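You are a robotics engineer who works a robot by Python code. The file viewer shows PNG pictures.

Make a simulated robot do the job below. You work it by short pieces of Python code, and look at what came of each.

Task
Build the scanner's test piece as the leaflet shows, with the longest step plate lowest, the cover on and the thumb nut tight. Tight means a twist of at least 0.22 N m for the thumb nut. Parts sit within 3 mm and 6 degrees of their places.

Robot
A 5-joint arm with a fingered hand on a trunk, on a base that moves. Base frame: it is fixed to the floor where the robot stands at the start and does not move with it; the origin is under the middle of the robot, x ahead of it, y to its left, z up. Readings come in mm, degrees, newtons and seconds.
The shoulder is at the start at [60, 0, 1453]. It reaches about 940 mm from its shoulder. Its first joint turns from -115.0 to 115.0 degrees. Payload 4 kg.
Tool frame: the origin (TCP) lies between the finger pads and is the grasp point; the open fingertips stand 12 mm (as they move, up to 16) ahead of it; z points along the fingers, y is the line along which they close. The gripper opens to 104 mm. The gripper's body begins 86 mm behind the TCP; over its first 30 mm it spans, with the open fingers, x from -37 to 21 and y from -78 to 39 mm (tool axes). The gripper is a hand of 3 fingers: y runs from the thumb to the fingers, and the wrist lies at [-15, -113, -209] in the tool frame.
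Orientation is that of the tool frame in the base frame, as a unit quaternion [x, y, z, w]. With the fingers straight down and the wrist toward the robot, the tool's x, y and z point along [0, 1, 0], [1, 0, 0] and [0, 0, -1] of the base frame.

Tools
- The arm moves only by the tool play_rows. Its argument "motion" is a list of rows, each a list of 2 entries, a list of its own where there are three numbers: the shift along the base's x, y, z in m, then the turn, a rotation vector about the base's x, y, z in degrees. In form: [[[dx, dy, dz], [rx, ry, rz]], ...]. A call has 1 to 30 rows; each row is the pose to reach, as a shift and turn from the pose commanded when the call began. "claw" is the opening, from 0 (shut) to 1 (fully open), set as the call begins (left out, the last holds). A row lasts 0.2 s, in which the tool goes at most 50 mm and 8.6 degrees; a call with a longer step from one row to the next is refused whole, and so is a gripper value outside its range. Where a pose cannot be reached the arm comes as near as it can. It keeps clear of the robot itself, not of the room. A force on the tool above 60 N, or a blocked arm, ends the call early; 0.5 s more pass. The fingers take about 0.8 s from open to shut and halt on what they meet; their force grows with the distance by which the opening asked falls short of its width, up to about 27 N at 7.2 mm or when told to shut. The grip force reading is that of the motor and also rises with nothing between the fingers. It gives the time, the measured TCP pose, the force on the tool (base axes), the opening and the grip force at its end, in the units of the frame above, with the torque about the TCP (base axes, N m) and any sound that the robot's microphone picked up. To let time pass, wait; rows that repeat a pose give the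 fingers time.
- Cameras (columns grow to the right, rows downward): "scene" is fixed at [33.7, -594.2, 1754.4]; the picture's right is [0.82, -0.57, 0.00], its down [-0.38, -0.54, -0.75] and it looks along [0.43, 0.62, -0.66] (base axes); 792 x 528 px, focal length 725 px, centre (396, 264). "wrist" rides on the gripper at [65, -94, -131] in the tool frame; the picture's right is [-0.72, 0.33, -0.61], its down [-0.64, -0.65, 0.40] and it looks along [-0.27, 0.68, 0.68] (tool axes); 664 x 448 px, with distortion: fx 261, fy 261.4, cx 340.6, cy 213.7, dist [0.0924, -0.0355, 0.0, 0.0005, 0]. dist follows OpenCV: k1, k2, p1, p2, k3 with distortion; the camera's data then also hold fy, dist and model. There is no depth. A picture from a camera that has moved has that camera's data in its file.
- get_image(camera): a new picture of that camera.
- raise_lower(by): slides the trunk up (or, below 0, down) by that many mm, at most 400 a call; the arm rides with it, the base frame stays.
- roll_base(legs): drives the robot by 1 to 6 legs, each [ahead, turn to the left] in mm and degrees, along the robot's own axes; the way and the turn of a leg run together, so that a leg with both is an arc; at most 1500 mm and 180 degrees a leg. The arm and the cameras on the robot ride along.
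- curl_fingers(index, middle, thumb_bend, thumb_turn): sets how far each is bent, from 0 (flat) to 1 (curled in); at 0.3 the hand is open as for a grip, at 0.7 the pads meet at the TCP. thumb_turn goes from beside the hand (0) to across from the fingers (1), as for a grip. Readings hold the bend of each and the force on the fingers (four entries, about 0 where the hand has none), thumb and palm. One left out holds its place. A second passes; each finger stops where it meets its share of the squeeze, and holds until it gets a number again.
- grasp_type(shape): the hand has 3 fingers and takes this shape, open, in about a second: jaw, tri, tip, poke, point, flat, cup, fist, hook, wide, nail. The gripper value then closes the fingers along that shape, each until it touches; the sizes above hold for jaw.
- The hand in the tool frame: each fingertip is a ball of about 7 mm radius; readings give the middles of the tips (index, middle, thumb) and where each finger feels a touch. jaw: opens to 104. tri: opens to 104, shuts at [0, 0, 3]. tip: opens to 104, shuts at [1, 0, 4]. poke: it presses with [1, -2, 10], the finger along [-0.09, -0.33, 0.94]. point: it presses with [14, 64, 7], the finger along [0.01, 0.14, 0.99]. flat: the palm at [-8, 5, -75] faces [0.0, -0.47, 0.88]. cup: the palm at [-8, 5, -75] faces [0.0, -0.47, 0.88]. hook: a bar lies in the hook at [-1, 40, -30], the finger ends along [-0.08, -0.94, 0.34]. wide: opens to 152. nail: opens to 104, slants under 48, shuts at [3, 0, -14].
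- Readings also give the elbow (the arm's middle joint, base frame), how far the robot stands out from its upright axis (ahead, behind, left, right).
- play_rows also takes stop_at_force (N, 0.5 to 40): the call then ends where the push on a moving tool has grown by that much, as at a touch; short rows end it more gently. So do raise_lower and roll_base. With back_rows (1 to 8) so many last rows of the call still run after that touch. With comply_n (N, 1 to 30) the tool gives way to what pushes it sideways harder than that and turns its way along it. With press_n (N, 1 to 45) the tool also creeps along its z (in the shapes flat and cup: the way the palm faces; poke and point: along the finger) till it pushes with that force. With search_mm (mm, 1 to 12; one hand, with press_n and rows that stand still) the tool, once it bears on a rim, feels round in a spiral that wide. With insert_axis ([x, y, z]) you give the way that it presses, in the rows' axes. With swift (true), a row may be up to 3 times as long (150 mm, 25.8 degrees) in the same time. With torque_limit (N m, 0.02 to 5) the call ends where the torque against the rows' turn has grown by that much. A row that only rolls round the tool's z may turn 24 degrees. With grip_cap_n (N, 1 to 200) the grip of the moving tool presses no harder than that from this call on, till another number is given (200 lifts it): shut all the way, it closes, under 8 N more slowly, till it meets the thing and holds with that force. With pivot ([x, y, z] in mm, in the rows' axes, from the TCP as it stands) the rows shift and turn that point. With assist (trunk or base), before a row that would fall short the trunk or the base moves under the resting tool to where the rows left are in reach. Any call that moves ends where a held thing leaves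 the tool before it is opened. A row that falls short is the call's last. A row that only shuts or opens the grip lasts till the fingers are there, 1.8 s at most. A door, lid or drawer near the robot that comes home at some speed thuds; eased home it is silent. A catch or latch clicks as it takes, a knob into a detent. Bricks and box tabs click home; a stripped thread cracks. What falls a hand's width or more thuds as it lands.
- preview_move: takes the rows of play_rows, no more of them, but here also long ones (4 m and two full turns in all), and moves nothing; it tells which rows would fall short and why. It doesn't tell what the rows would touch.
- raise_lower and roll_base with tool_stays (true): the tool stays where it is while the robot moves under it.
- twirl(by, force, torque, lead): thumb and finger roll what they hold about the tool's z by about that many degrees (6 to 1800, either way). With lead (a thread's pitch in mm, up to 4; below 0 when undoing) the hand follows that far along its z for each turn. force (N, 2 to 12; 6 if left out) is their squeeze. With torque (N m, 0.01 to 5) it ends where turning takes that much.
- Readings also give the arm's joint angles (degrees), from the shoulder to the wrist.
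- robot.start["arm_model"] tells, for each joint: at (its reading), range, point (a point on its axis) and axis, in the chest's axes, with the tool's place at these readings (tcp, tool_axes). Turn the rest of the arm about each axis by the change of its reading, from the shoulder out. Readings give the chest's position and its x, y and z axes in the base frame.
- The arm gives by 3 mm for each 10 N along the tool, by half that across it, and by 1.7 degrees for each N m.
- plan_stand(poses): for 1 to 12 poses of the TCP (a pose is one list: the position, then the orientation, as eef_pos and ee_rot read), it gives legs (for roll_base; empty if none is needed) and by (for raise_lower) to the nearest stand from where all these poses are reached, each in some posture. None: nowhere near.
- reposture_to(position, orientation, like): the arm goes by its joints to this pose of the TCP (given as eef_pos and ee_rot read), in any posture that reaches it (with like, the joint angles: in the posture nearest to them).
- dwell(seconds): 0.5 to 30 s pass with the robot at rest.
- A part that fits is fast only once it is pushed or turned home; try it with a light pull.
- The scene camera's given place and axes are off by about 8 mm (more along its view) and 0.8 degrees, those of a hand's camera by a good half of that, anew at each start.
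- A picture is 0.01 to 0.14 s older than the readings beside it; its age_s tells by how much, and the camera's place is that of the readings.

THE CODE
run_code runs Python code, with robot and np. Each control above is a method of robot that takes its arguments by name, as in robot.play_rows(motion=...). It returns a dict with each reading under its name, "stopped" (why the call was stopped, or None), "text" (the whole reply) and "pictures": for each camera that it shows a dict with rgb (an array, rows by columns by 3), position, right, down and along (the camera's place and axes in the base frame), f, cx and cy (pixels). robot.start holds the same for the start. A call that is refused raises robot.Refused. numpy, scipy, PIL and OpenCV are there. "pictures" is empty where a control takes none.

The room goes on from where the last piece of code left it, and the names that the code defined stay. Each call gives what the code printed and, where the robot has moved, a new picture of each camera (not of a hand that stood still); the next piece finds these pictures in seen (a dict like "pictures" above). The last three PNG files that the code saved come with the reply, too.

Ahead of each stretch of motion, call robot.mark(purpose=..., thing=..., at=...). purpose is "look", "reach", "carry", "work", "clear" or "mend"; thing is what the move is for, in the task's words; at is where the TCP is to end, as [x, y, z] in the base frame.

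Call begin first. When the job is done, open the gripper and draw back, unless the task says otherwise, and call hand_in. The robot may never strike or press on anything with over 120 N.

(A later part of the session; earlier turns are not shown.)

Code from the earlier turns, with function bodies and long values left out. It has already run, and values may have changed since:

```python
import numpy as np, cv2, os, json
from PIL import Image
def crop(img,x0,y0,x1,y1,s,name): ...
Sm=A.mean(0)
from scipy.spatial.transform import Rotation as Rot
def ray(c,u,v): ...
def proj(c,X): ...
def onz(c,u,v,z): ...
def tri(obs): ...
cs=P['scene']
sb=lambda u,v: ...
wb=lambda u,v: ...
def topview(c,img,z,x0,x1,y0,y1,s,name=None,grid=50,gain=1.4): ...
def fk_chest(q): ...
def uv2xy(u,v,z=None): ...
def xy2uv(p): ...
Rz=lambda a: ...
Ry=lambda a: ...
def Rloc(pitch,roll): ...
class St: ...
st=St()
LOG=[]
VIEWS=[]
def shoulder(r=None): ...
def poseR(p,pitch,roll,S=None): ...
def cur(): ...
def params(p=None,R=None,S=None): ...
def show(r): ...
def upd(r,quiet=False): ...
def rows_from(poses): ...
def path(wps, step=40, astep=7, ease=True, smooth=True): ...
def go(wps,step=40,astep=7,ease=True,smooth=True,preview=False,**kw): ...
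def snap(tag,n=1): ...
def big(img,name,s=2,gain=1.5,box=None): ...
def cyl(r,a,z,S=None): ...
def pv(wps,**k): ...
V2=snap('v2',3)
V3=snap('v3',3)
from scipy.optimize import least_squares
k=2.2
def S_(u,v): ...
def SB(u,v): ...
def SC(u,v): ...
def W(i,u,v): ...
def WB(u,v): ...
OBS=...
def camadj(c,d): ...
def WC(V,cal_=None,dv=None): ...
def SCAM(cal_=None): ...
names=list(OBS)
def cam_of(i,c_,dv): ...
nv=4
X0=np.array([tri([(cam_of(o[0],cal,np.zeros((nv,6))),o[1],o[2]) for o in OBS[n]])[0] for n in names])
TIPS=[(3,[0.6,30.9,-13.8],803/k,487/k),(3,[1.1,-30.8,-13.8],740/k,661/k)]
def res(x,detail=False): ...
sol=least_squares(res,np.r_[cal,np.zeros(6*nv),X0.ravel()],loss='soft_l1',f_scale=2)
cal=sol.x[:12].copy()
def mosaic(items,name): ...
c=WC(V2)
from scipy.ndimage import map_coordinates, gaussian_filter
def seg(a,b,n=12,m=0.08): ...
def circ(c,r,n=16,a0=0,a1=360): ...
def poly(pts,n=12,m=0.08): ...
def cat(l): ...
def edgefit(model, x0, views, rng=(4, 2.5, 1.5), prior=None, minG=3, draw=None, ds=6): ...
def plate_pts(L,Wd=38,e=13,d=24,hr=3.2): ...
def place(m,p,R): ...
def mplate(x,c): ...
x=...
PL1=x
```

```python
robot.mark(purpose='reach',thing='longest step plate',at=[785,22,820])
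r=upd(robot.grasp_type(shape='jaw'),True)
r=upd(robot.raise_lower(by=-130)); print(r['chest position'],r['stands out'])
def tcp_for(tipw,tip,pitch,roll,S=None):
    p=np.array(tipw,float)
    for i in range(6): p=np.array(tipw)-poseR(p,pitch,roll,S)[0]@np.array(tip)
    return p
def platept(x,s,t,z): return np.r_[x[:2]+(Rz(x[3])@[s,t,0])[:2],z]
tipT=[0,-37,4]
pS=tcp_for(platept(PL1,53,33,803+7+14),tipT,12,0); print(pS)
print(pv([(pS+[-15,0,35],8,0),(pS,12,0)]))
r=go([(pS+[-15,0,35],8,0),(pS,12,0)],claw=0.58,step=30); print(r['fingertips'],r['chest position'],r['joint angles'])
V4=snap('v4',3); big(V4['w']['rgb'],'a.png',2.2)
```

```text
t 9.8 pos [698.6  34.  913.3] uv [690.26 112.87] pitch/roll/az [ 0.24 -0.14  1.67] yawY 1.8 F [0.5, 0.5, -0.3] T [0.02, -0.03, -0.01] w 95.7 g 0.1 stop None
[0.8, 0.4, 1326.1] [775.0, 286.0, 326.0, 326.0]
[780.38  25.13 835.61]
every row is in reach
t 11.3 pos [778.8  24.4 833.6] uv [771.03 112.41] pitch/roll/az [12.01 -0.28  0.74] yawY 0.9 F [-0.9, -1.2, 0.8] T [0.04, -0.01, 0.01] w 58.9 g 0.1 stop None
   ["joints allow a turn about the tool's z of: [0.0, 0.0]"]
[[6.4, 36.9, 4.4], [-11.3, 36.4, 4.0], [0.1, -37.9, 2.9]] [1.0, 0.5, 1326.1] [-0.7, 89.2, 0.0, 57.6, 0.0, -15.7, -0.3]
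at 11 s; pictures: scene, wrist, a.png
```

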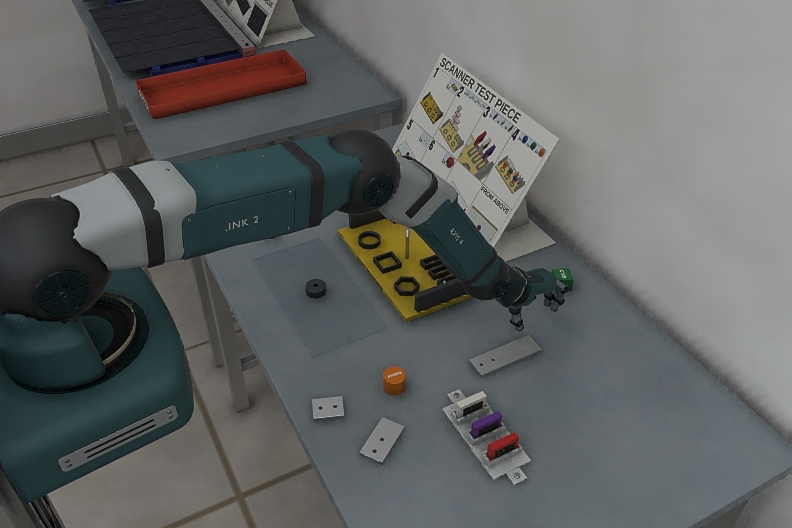

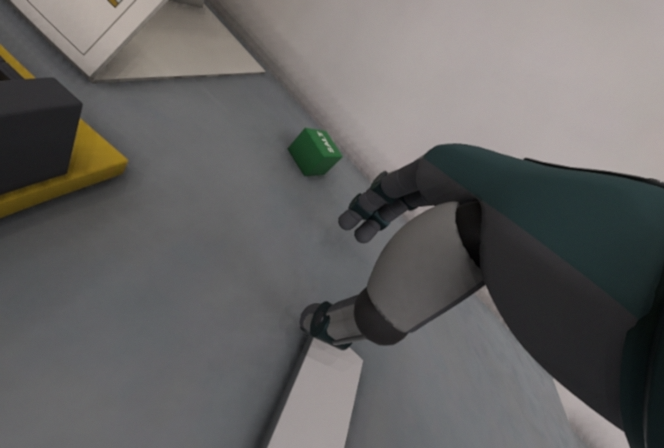

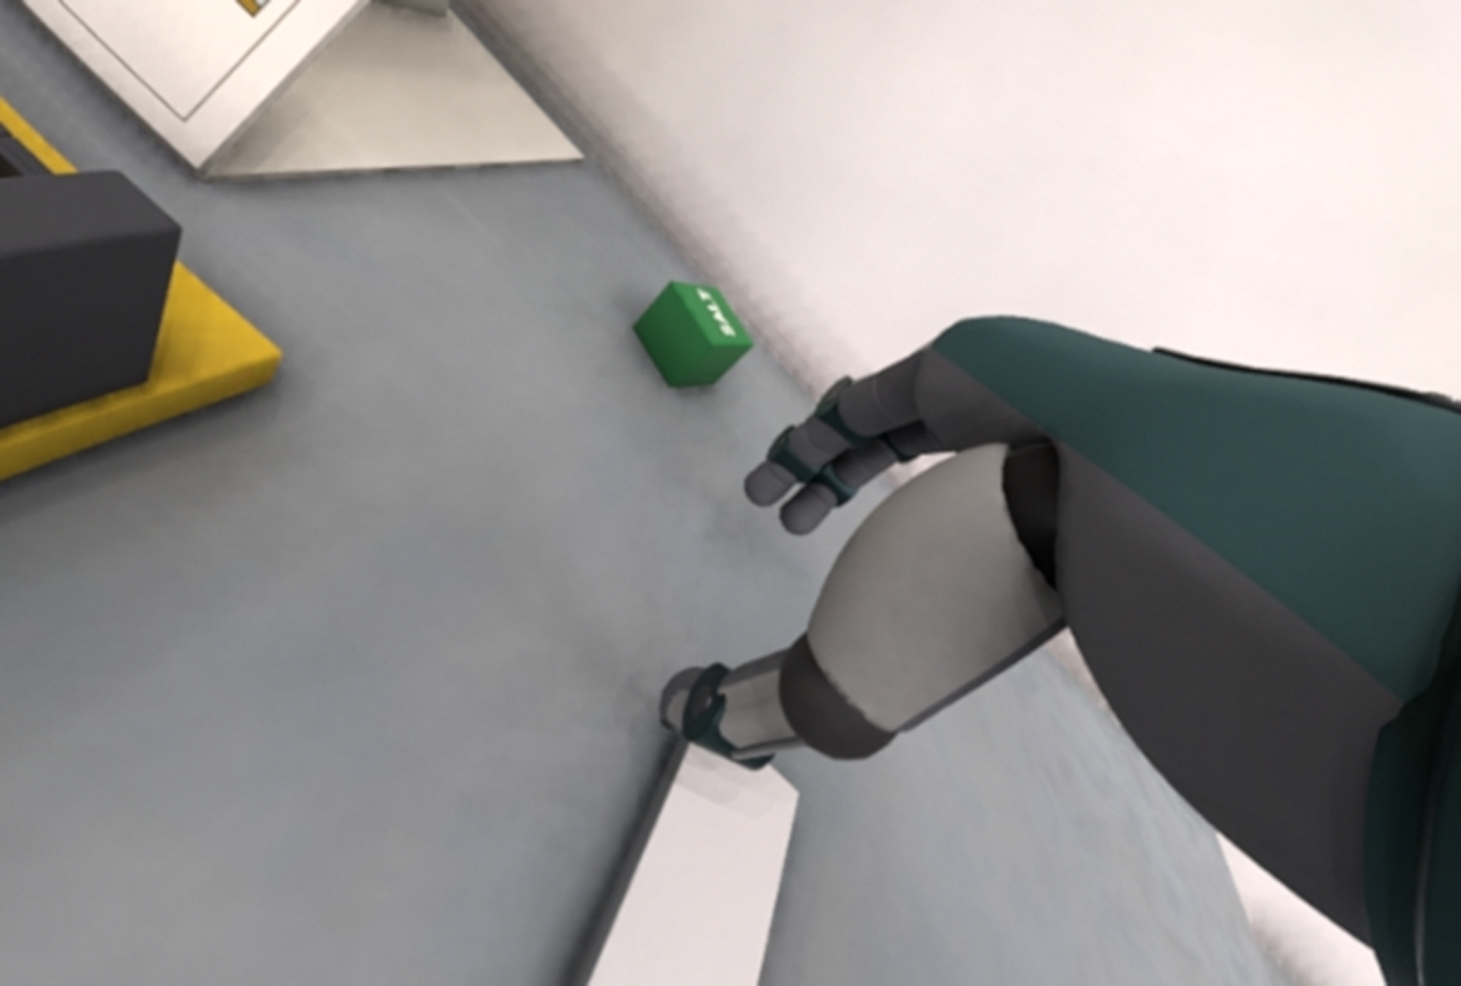

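```python
def Rcam(c):
    Rc=np.array([c['right'],c['down'],c['along']],float).T; U,_,Vt=np.linalg.svd(Rc); return U@Vt
Rct=Rot.from_matrix([V['R'].T@Rcam(V['w']) for V in VIEWS]).mean().as_matrix()
for V in VIEWS:
    c=V['w'];Rt=Rcam(c)@Rct.T; pc=c['position']-Rt@[65,-94,-131]
    r_=V['r'] or robot.start
    pf,Rf,_=fk_chest(r_['joint angles']); Ca=np.array(r_['chest axes']).T; pf=Ca@pf+r_['chest position']; Rf=Ca@Rf
    print(V['tag'],'eef',V['p'],'cam-eef',pc-V['p'],'fk-eef',pf-V['p'],'rot cam',np.degrees(Rot.from_matrix(Rt@V['R'].T).as_rotvec()),'rot fk',np.degrees(Rot.from_matrix(Rf@V['R'].T).as_rotvec()))
for i in range(3):
    g=robot.get_image(camera='wrist'); print(g['pictures']['wrist']['position'],g['pictures']['wrist']['along'])
print(g['text'],g['taken'])
print(open('pics/'+sorted(f for f in os.listdir('pics') if f.endswith('wrist.json'))[-1]).read())
def mplate4(L): return lambda x,c: place(plate_pts(L,40,13,24,3.1),x[:3],Rz(x[3]))
x=edgefit(mplate4(128),PL1[:4],[(WC(V4),V4['w']['rgb'],None)],rng=(6,3,1.5),prior=[5,5,5,3],draw='a.png')
```

```text
start eef [138.7 272.4 956.8] cam-eef [-1.53  2.29 -0.45] fk-eef [-0.2  -0.2  -1.56] rot cam [ 0.05 -0.06 -0.04] rot fk [-0.01  0.05 -0.04]
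v1 eef [398.1 340.9 955.1] cam-eef [-0.11  1.42  0.61] fk-eef [ 0.04  0.07 -0.81] rot cam [-0.02 -0.1   0.  ] rot fk [ 0.   -0.04  0.11]
v2 eef [571.8 215.9 982.7] cam-eef [-0.29  2.09  0.49] fk-eef [ 1.29 -0.22  0.35] rot cam [0.08 0.04 0.06] rot fk [ 0.06 -0.04  0.02]
v3 eef [ 699.1   33.4 1041. ] cam-eef [0.05 2.05 0.85] fk-eef [ 0.35 -1.19  0.83] rot cam [ 0.02  0.03 -0.05] rot fk [ 0.04 -0.01 -0.11]
v4 eef [778.8  24.4 833.6] cam-eef [ 1.12 -0.01  0.7 ] fk-eef [ 1.43 -0.53  2.12] rot cam [0.02 0.09 0.01] rot fk [0.04 0.12 0.02]
[659.9  88.  942.8] [ 0.81 -0.26 -0.52]
[659.9  88.  942.8] [ 0.81 -0.26 -0.52]
[659.9  88.  942.8] [ 0.81 -0.26 -0.52]
taken 
{"position": [659.9, 88.0, 942.8], "right": [0.2039, -0.7132, 0.6706], "down": [-0.5451, -0.6517, -0.5274], "along": [0.8132, -0.2581, -0.5216], "f": 261.0, "cx": 340.6, "cy": 213.7, "fy": 261.4, "dist": [0.0924, -0.0355, 0.0, 0.0005, 0], "model": "radial", "age_s": 0.05}
fit [690.37  -3.98 806.91  -6.87] sd [0.37 0.29 0.44 0.26] n [18] mad 0.07
at 11 s; pictures: a.png
```

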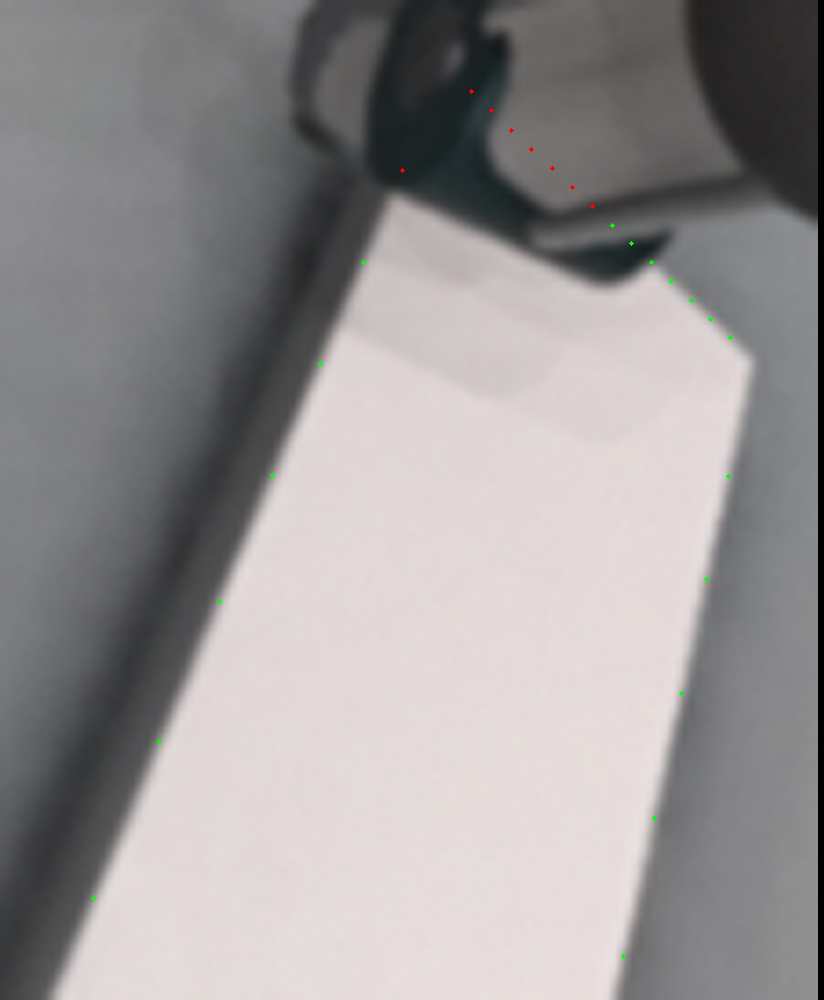

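```python
HE=[(V['R'].T@(V['w']['position']-V['p'])) for V in VIEWS]
CT=np.mean(HE,0); print(CT)
def sense():
    c=robot.get_image(camera='wrist')['pictures']['wrist']; Rt=Rcam(c)@Rct.T
    st.R=Rt; st.p=np.array(c['position'])-Rt@CT; st.c=c
    HE.append(Rt.T@(np.array(c['position'])-np.array(st.r['eef_pos'])))
def cur(): return st.p.copy(),st.R.copy()
def show(r):
    p,R=cur(); pr=params()
    print('t',r.get('time'),'pos',p,'uv',xy2uv(p),'pitch/roll/az',np.array(pr),'yawY %.1f'%np.degrees(np.arctan2(R[1,1],R[0,1])),'F',r['force'],'T',r['wrist_torque'],'w',r['width'],'g',r['gripper_force'],'stop',r['stopped'])
    extra=[l for l in r['text'].split('\n') if l.split(':')[0] not in ("joints allow a turn about the tool's z of",'time','eef_pos','ee_rot','force','wrist_torque','width','gripper_force','shape','bend','finger forces','fingertips','joint angles','elbow','trunk travel left (down, up)','robot x, y, heading','stands out','chest position','chest axes')]
    if extra: print('  ',extra)
def upd(r,quiet=False):
    st.r=r; LOG.append({k:v for k,v in r.items() if k!='pictures'}); sense(); LOG[-1]['p']=st.p; LOG[-1]['R']=st.R
    if not quiet: show(r)
    return r
def tipsw(): p,R=cur(); return np.array(st.r['fingertips'])@R.T+p
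def rel(shifts,**kw):
    # small shifts, keeping pitch and roll
    p0,Rc=cur(); pi,ro,_=params()
    return upd(robot.play_rows(motion=rows_from([(p0+np.array(s),poseR(p0+np.array(s),pi,ro)[0]) for s in shifts]),**kw))
sense(); print(tipsw())
r=rel([[0,0,-z] for z in (5,9,11,12.2,13.4,14.6,15.8,17,18.2,19.4,20.6)],stop_at_force=2.5)
print(tipsw(),r['finger forces'])
```

```text
[  66.48  -93.22 -131.23]
[[816.14  29.88 837.21]
 [815.84  12.18 837.57]
 [742.75  22.39 823.26]]
t 13.6 pos [779.13  23.05 820.85] uv [771.51 111.1 ] pitch/roll/az [11.97 -0.34  0.57] yawY 0.9 F [0.3, 0.0, 2.7] T [-0.01, 0.12, 0.02] w 61.5 g 0.1 stop stopped in row 9: the force on the tool changed by as much as was asked; the commanded pose now lies on the row's line, as far along as the tool got
   ['touch: [-, -, [4.2, -42.4, 11.8]]', "stopped in row 9: the force on the tool changed by as much as was asked; the commanded pose now lies on the row's line, as far along as the tool got"]
[[816.04  30.03 824.17]
 [815.74  12.32 824.51]
 [743.33  22.36 810.4 ]] [0.1, 0.1, 0.0, 0.1, 3.0, 0.1]
at 14 s; pictures: scene, wrist
```

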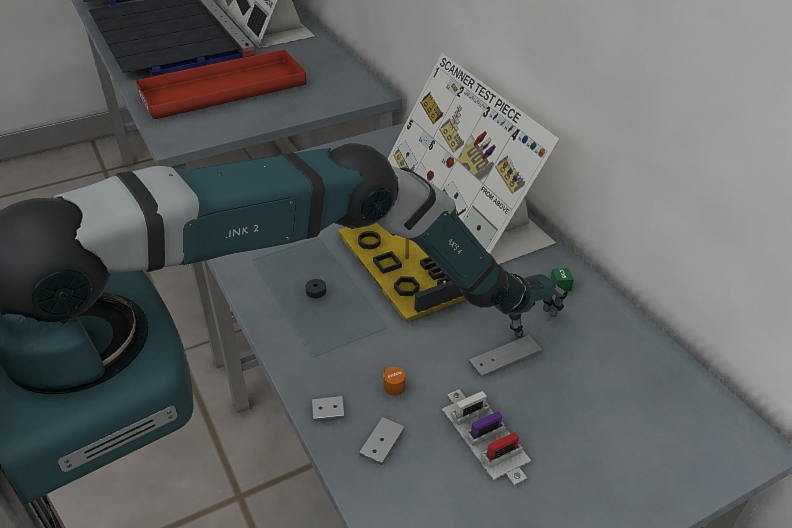

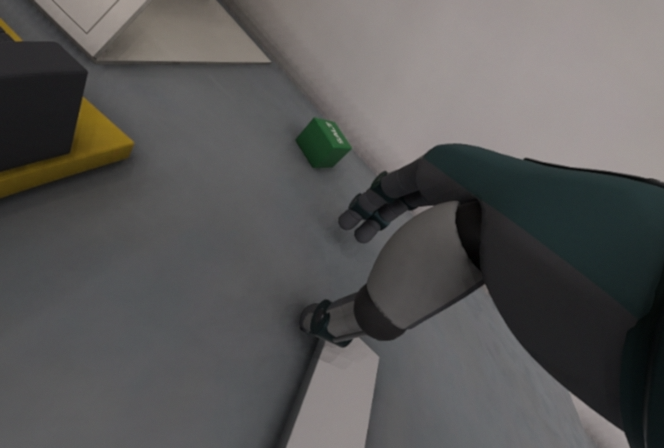

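```python
TZ=801.0
def arc_push(tip_i,pivot,ang,dz=0,step=14,pre=None,**kw):
    p0,Rc=cur(); pi,ro,_=params(); tip=np.array(st.r['fingertips'][tip_i]); t0=p0+Rc@tip
    poses=[]; t1=t0+[0,0,dz]
    if pre is not None:
        t1=t1+pre; p=tcp_for(t1,tip,pi,0); poses.append((p,poseR(p,pi,0)[0]))
    rad=np.linalg.norm(t1[:2]-pivot[:2]); n=max(2,int(np.ceil(abs(np.radians(ang))*rad/step))+1)
    w=np.ones(n); w[0]=w[-1]=.5
    for a in np.cumsum(w)/w.sum()*ang:
        t=np.r_[pivot[:2],0]+Rz(a)@(t1-np.r_[pivot[:2],0]); p=tcp_for(t,tip,pi,0); poses.append((p,poseR(p,pi,0)[0]))
    return upd(robot.play_rows(motion=rows_from(poses),**kw))
robot.mark(purpose='work',thing='longest step plate',at=[740,-55,822])
r=arc_push(2,platept(PL1,-35,0,0),-55,dz=1.8,pre=np.array([-0.2,-2,0]),step=12)
print(tipsw(),r['finger forces'])
V5=snap('v5',3); topview(SCAM(),V5['s']['rgb'],807.5,560,800,-130,110,3,'a.png',grid=20);
```

```text
t 15.8 pos [756.77 -63.96 822.21] uv [759.15  22.12] pitch/roll/az [12.23  0.17 -6.54] yawY -6.7 F [0.1, -0.5, -0.2] T [0.01, -0.01, 0.0] w 58.9 g 0.0 stop None
   ['touch: [-, -, [-4.7, -44.0, 6.0]]']
[[794.26 -61.88 825.75]
 [791.65 -79.4  825.98]
 [720.39 -59.31 812.53]] [0.0, 0.0, 0.0, 0.0, 0.4, 0.0]
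at 16 s; pictures: scene, wrist, a.png
```

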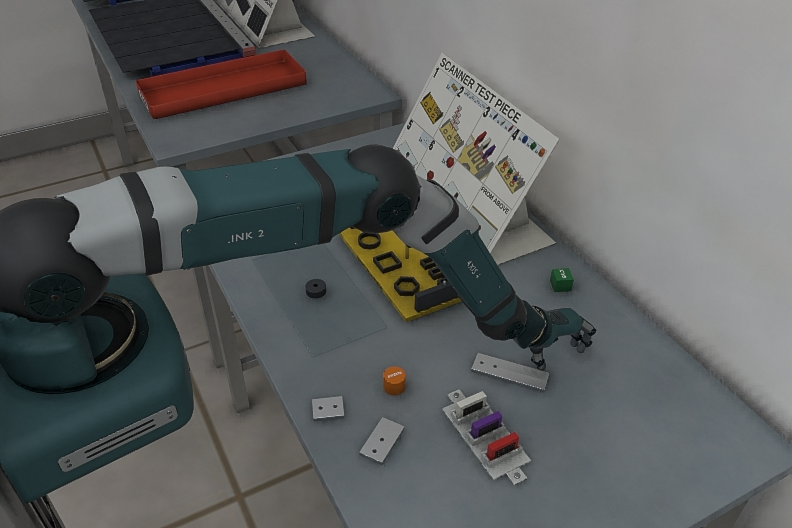

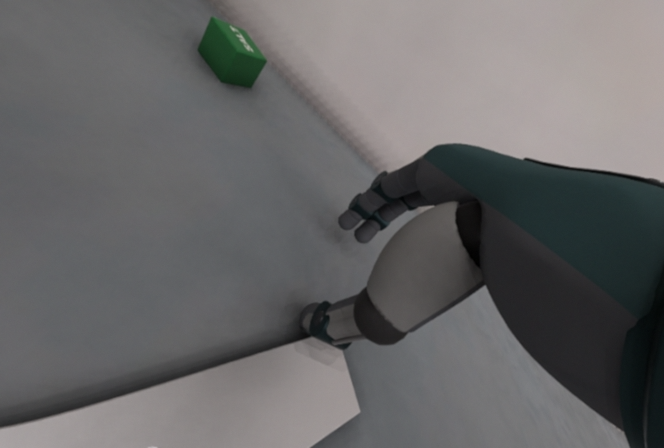

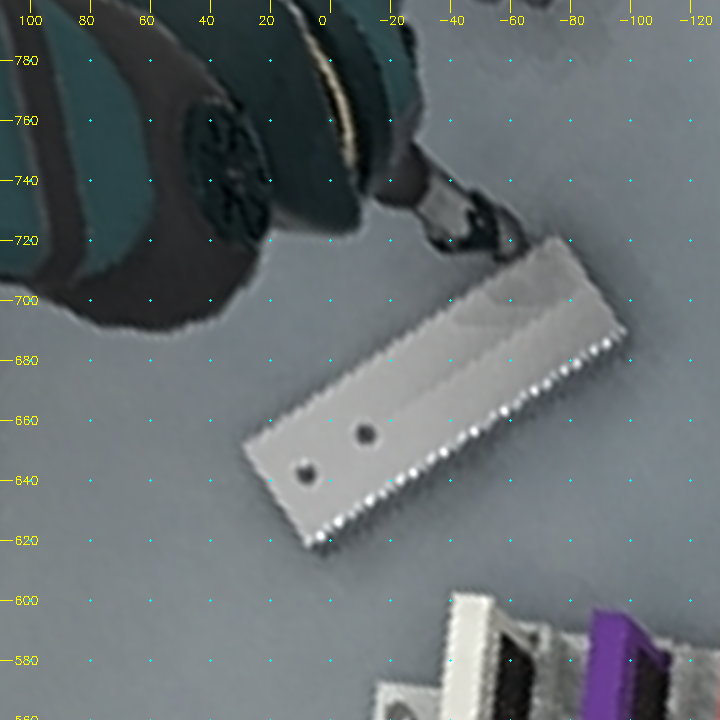

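```python
def mplate3(L,z): return lambda x,c: place(plate_pts(L,40,13,24,3.1),np.r_[x[:2],z],Rz(x[2]))
xa=edgefit(mplate3(128,807.5),[669.5,-35,-57],[(SCAM(),V5['s']['rgb'],None)],rng=(3,1.5))
xb=edgefit(mplate4(128),[xa[0],xa[1],807.5,xa[2]],[(SCAM(),V5['s']['rgb'],None),(WC(V5),V5['w']['rgb'],None)],rng=(5,3,1.5),draw='a.png')
x0=edgefit(mplate3(128,807.5),[688.5,-1.9,-6.7],[(SCAM(),Sm,None)],rng=(3,1.5))
# pivot of the motion
dR=Rz(xa[2]-x0[2])[:2,:2]; piv=np.linalg.solve(np.eye(2)-dR,xa[:2]-dR@x0[:2]); print('pivot in plate',Rz(-x0[2])[:2,:2]@(piv-x0[:2]))
print('thumb in plate',Rz(-xa[2])[:2,:2]@(tipsw()[2][:2]-xa[:2]))
topview(SCAM(),Sm,806,470,620,-230,10,4,'b.png',grid=20);
big(Sm,'c.png',10,1.4,(435,382,540,490))
```

```text
fit [670.22 -34.35 -56.09] sd [0.14 0.12 0.23] n [76] mad 0.10
fit [670.15 -34.42 807.61 -56.3 ] sd [0.05 0.06 0.16 0.05] n [76, 17] mad 0.10
fit [689.01  -1.41  -6.82] sd [0.11 0.12 0.19] n [76] mad 0.09
pivot in plate [-45.47  -1.4 ]
thumb in plate [48.71 27.71]
at 16 s; pictures: a.png, b.png, c.png
```

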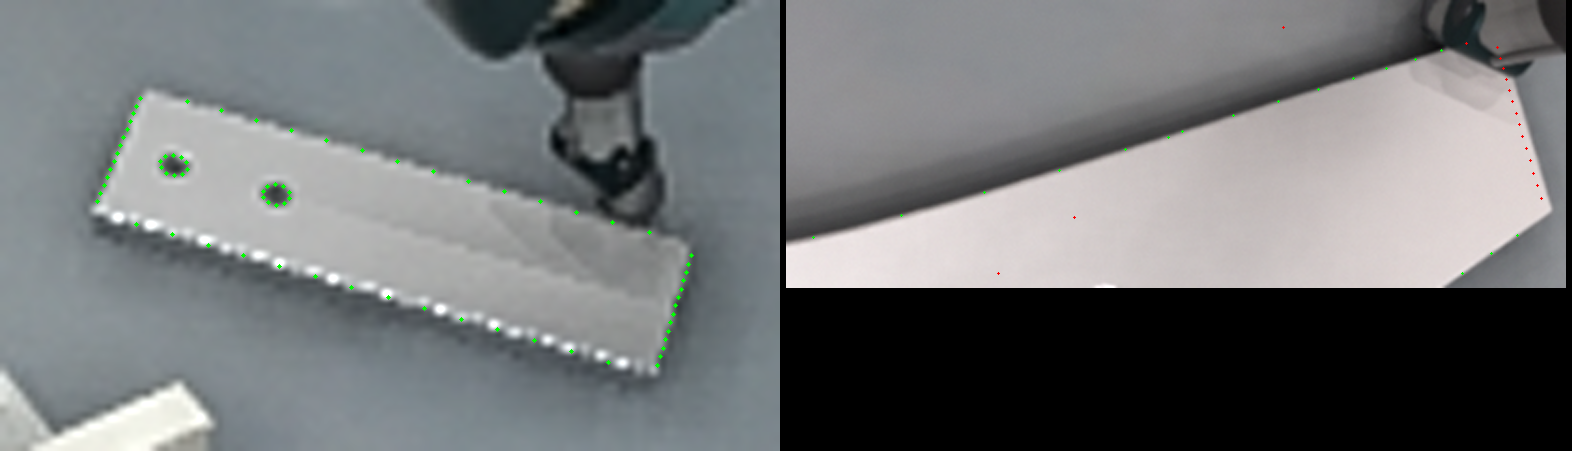

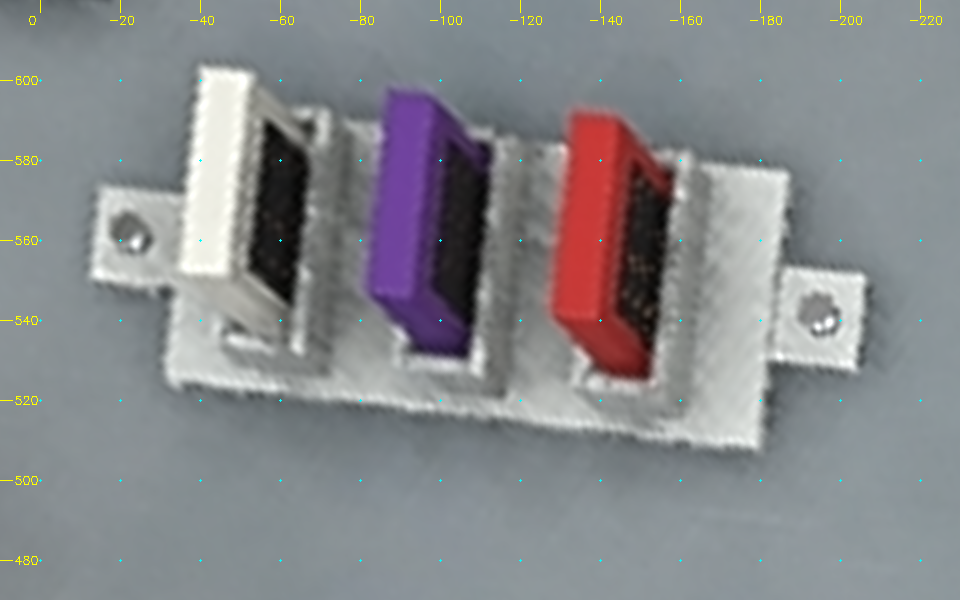

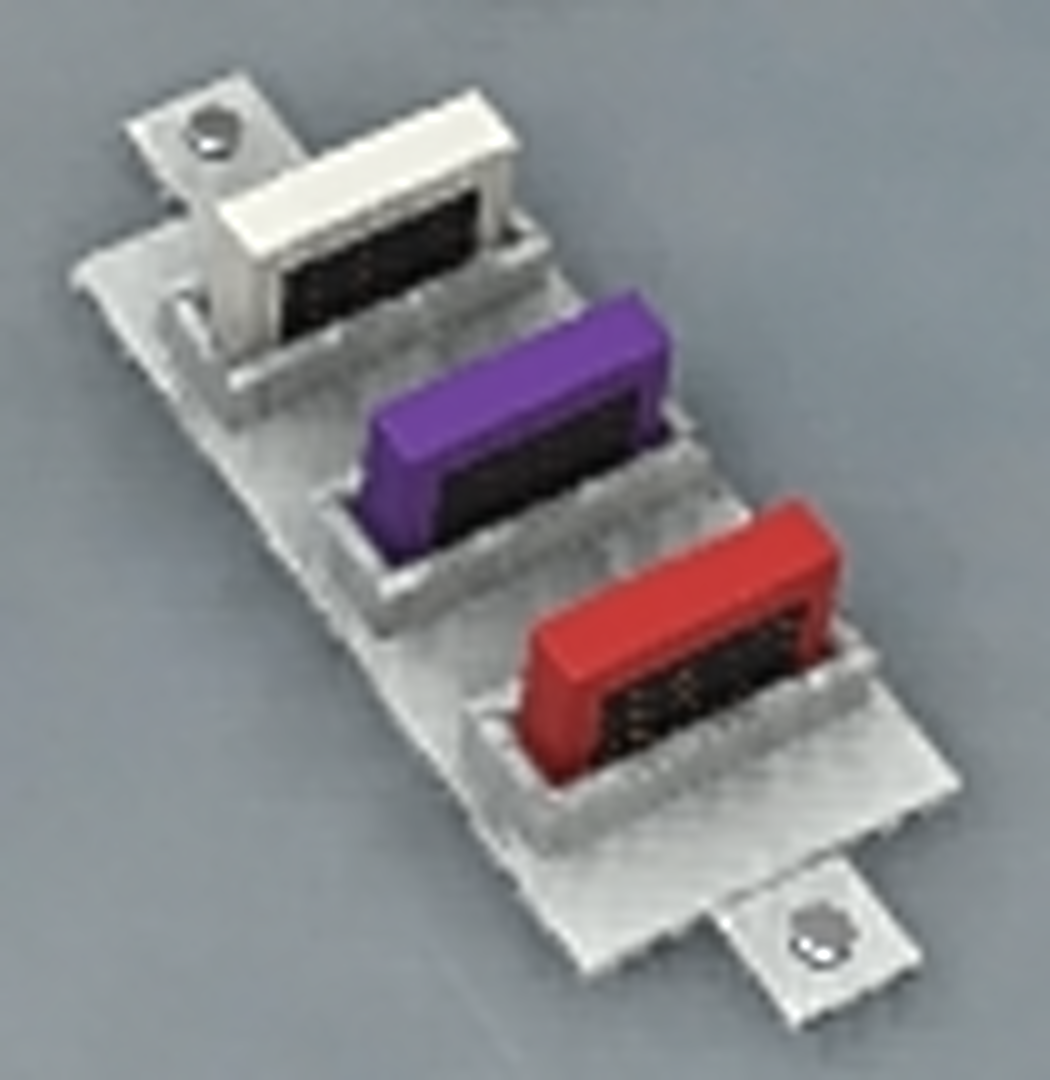

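```python
def px4(x,z=807.5): return np.array([x[0],x[1],z,x[2]])
robot.mark(purpose='work',thing='longest step plate',at=[700,-95,822])
pv1=platept(px4(xa),-45.5,-1.4,0)
r=arc_push(2,pv1,-37.3,dz=0,step=12)
V6=snap('v6',3)
g=np.r_[pv1[:2]+Rz(-37.3)[:2,:2]@(xa[:2]-pv1[:2]),xa[2]-37.3]
xa=edgefit(mplate3(128,807.5),g,[(SCAM(),V6['s']['rgb'],None)],rng=(4,3,1.5),draw='a.png'); print(g)
pg=platept(px4(xa),-15,0,812); print(pg,poseR(pg,0,0)[1],xa[2]+90)
```

```text
t 17.6 pos [ 703.14 -100.25  822.68] uv [709.97 -20.01] pitch/roll/az [ 12.07  -0.23 -10.27] yawY -10.0 F [0.3, 0.0, 0.2] T [0.01, 0.02, -0.02] w 59.1 g 0.1 stop None
   ['touch: [-, -, [0.7, -44.9, 4.9]]']
fit [643.39 -42.75 -93.05] sd [0.14 0.14 0.23] n [49] mad 0.09
[642.38 -42.87 -93.39]
[644.19 -27.78 812.  ] -4.257370193908065 -3.047405262966123
at 18 s; pictures: scene, wrist, a.png
```

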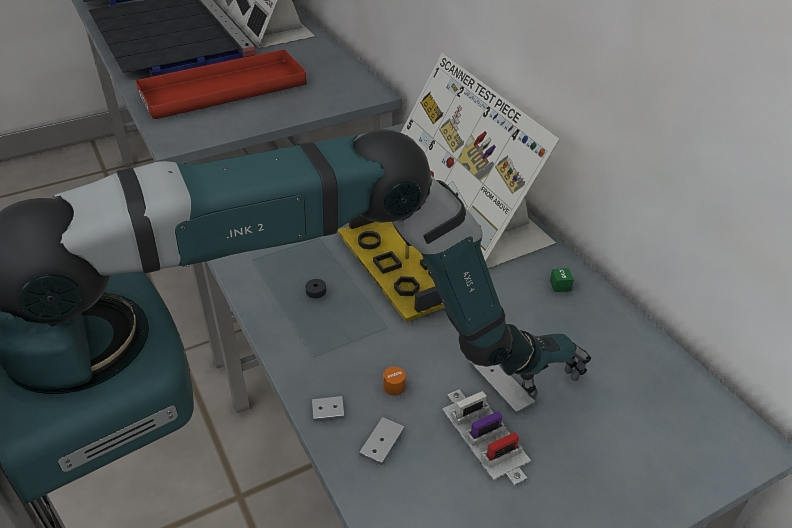

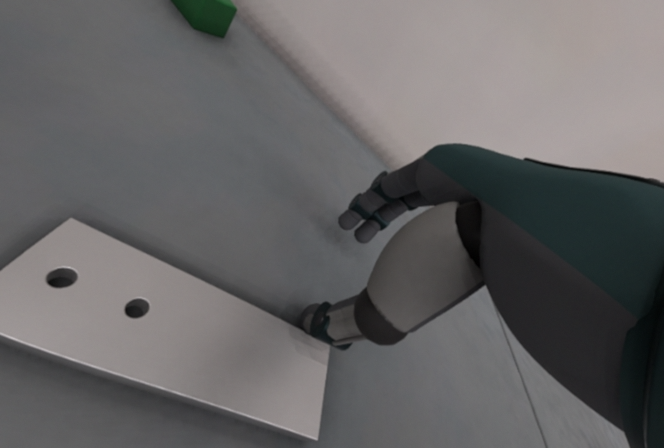

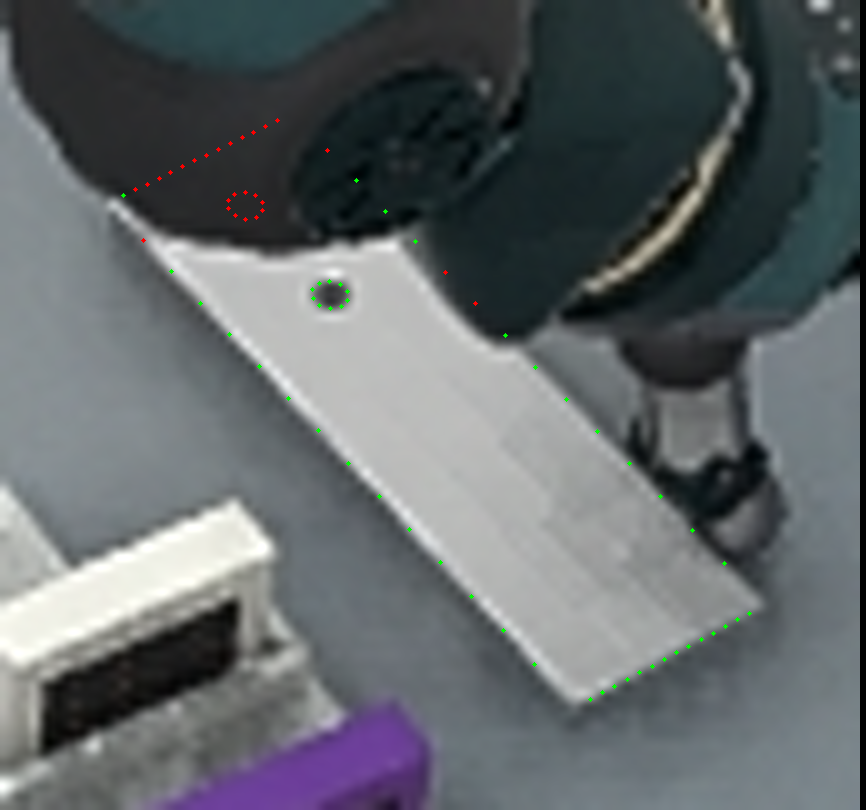

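```python
robot.mark(purpose='reach',thing='longest step plate',at=[644,-28,813])
p0,_=cur()
r=go([(p0+[2,2,14],11,0),([672,-60,848],5,0),([644.5,-28,832],0,0)],step=28,claw=0.55); print(r['fingertips'],tipsw())
V7=snap('v7',3); big(V7['w']['rgb'],'a.png',2.2)
```

```text
t 19.2 pos [642.91 -28.09 830.7 ] uv [641.95  44.87] pitch/roll/az [-0.25  0.14 -4.38] yawY -4.4 F [0.1, -0.2, -0.4] T [-0.02, 0.01, -0.02] w 56.3 g 0.1 stop None
[[6.4, 35.7, 3.9], [-11.1, 36.0, 4.1], [0.2, -35.7, 2.7]] [[678.98 -24.43 826.67]
 [677.93 -41.9  826.4 ]
 [607.32 -25.14 828.16]]
at 19 s; pictures: scene, wrist, a.png
```

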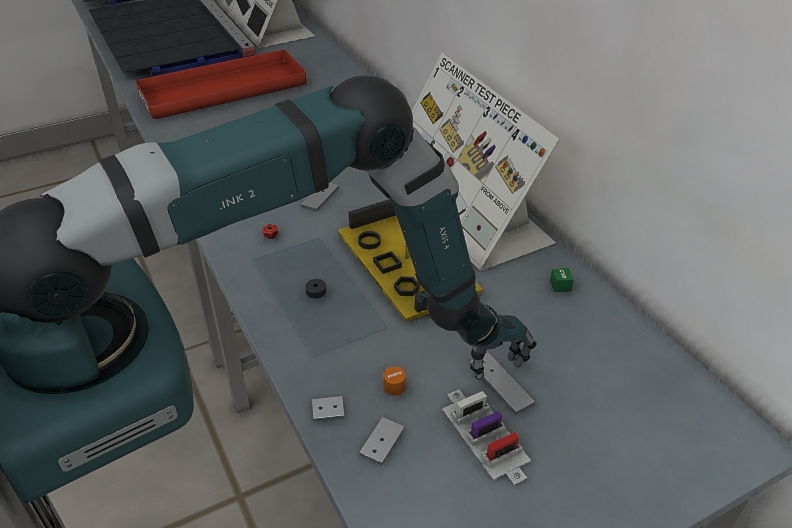

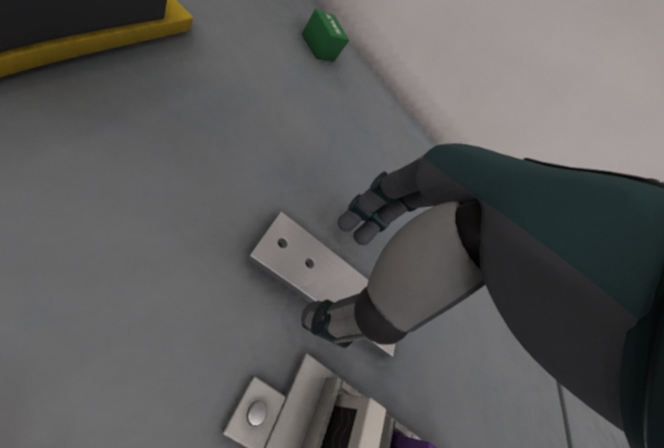

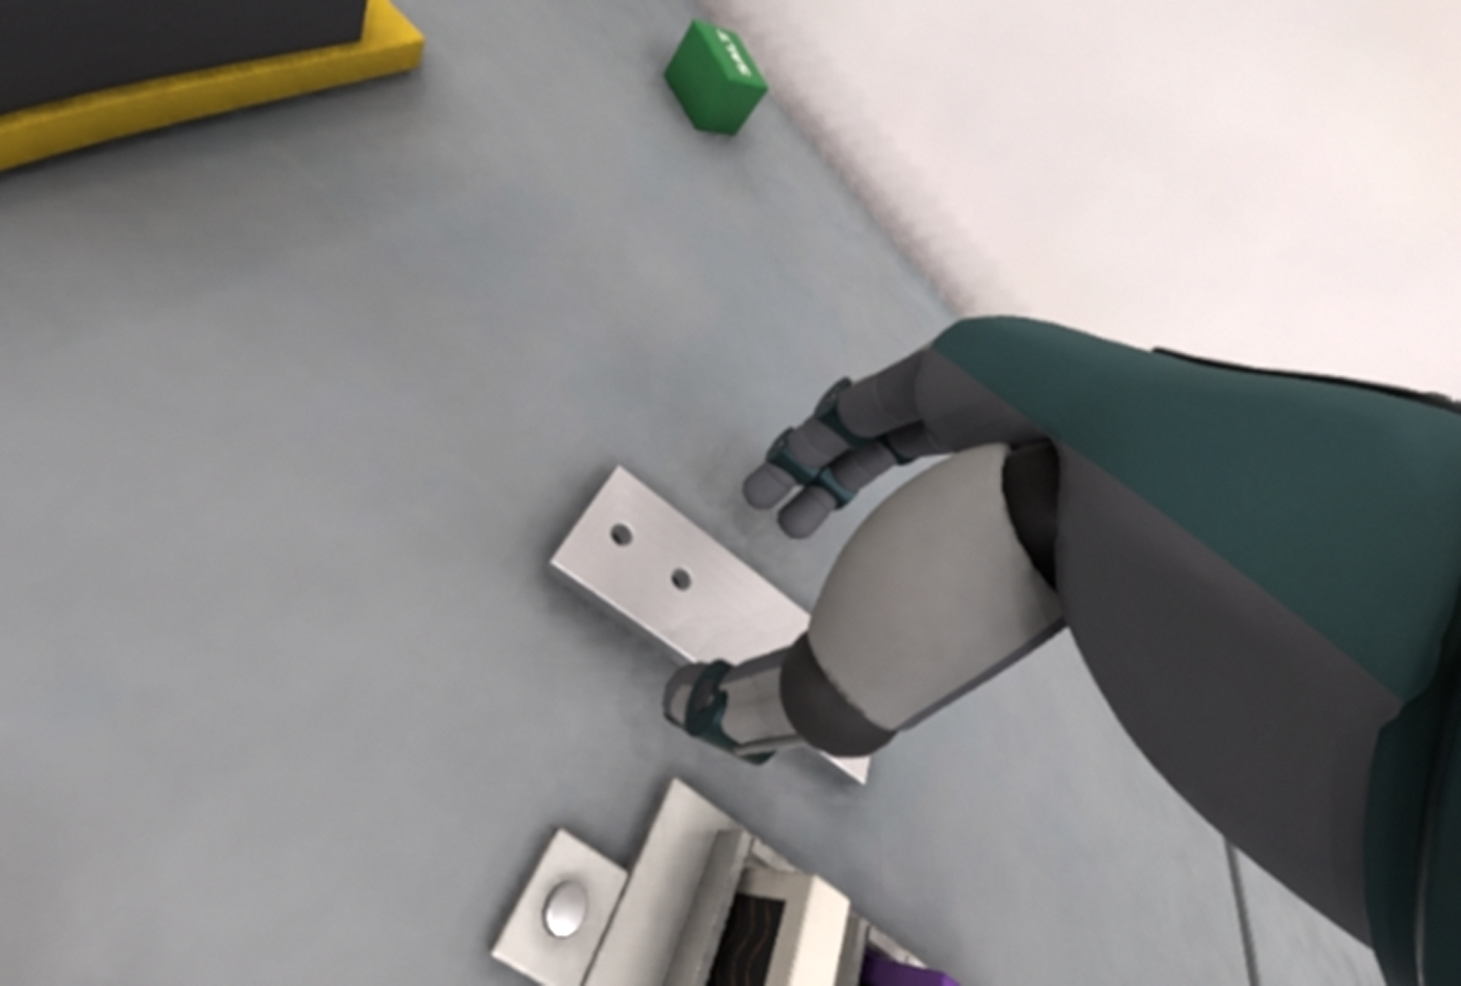

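```python
topview(WC(V2),V2['w']['rgb'],823,590,800,130,480,4,'a.png',grid=20);
topview(WC(V3),V3['w']['rgb'],823,590,800,130,330,5,'b.png',grid=20);
topview(SCAM(),Sm,823,590,800,130,480,4,'c.png',grid=20);
```

```text
at 19 s; pictures: a.png, b.png, c.png
```

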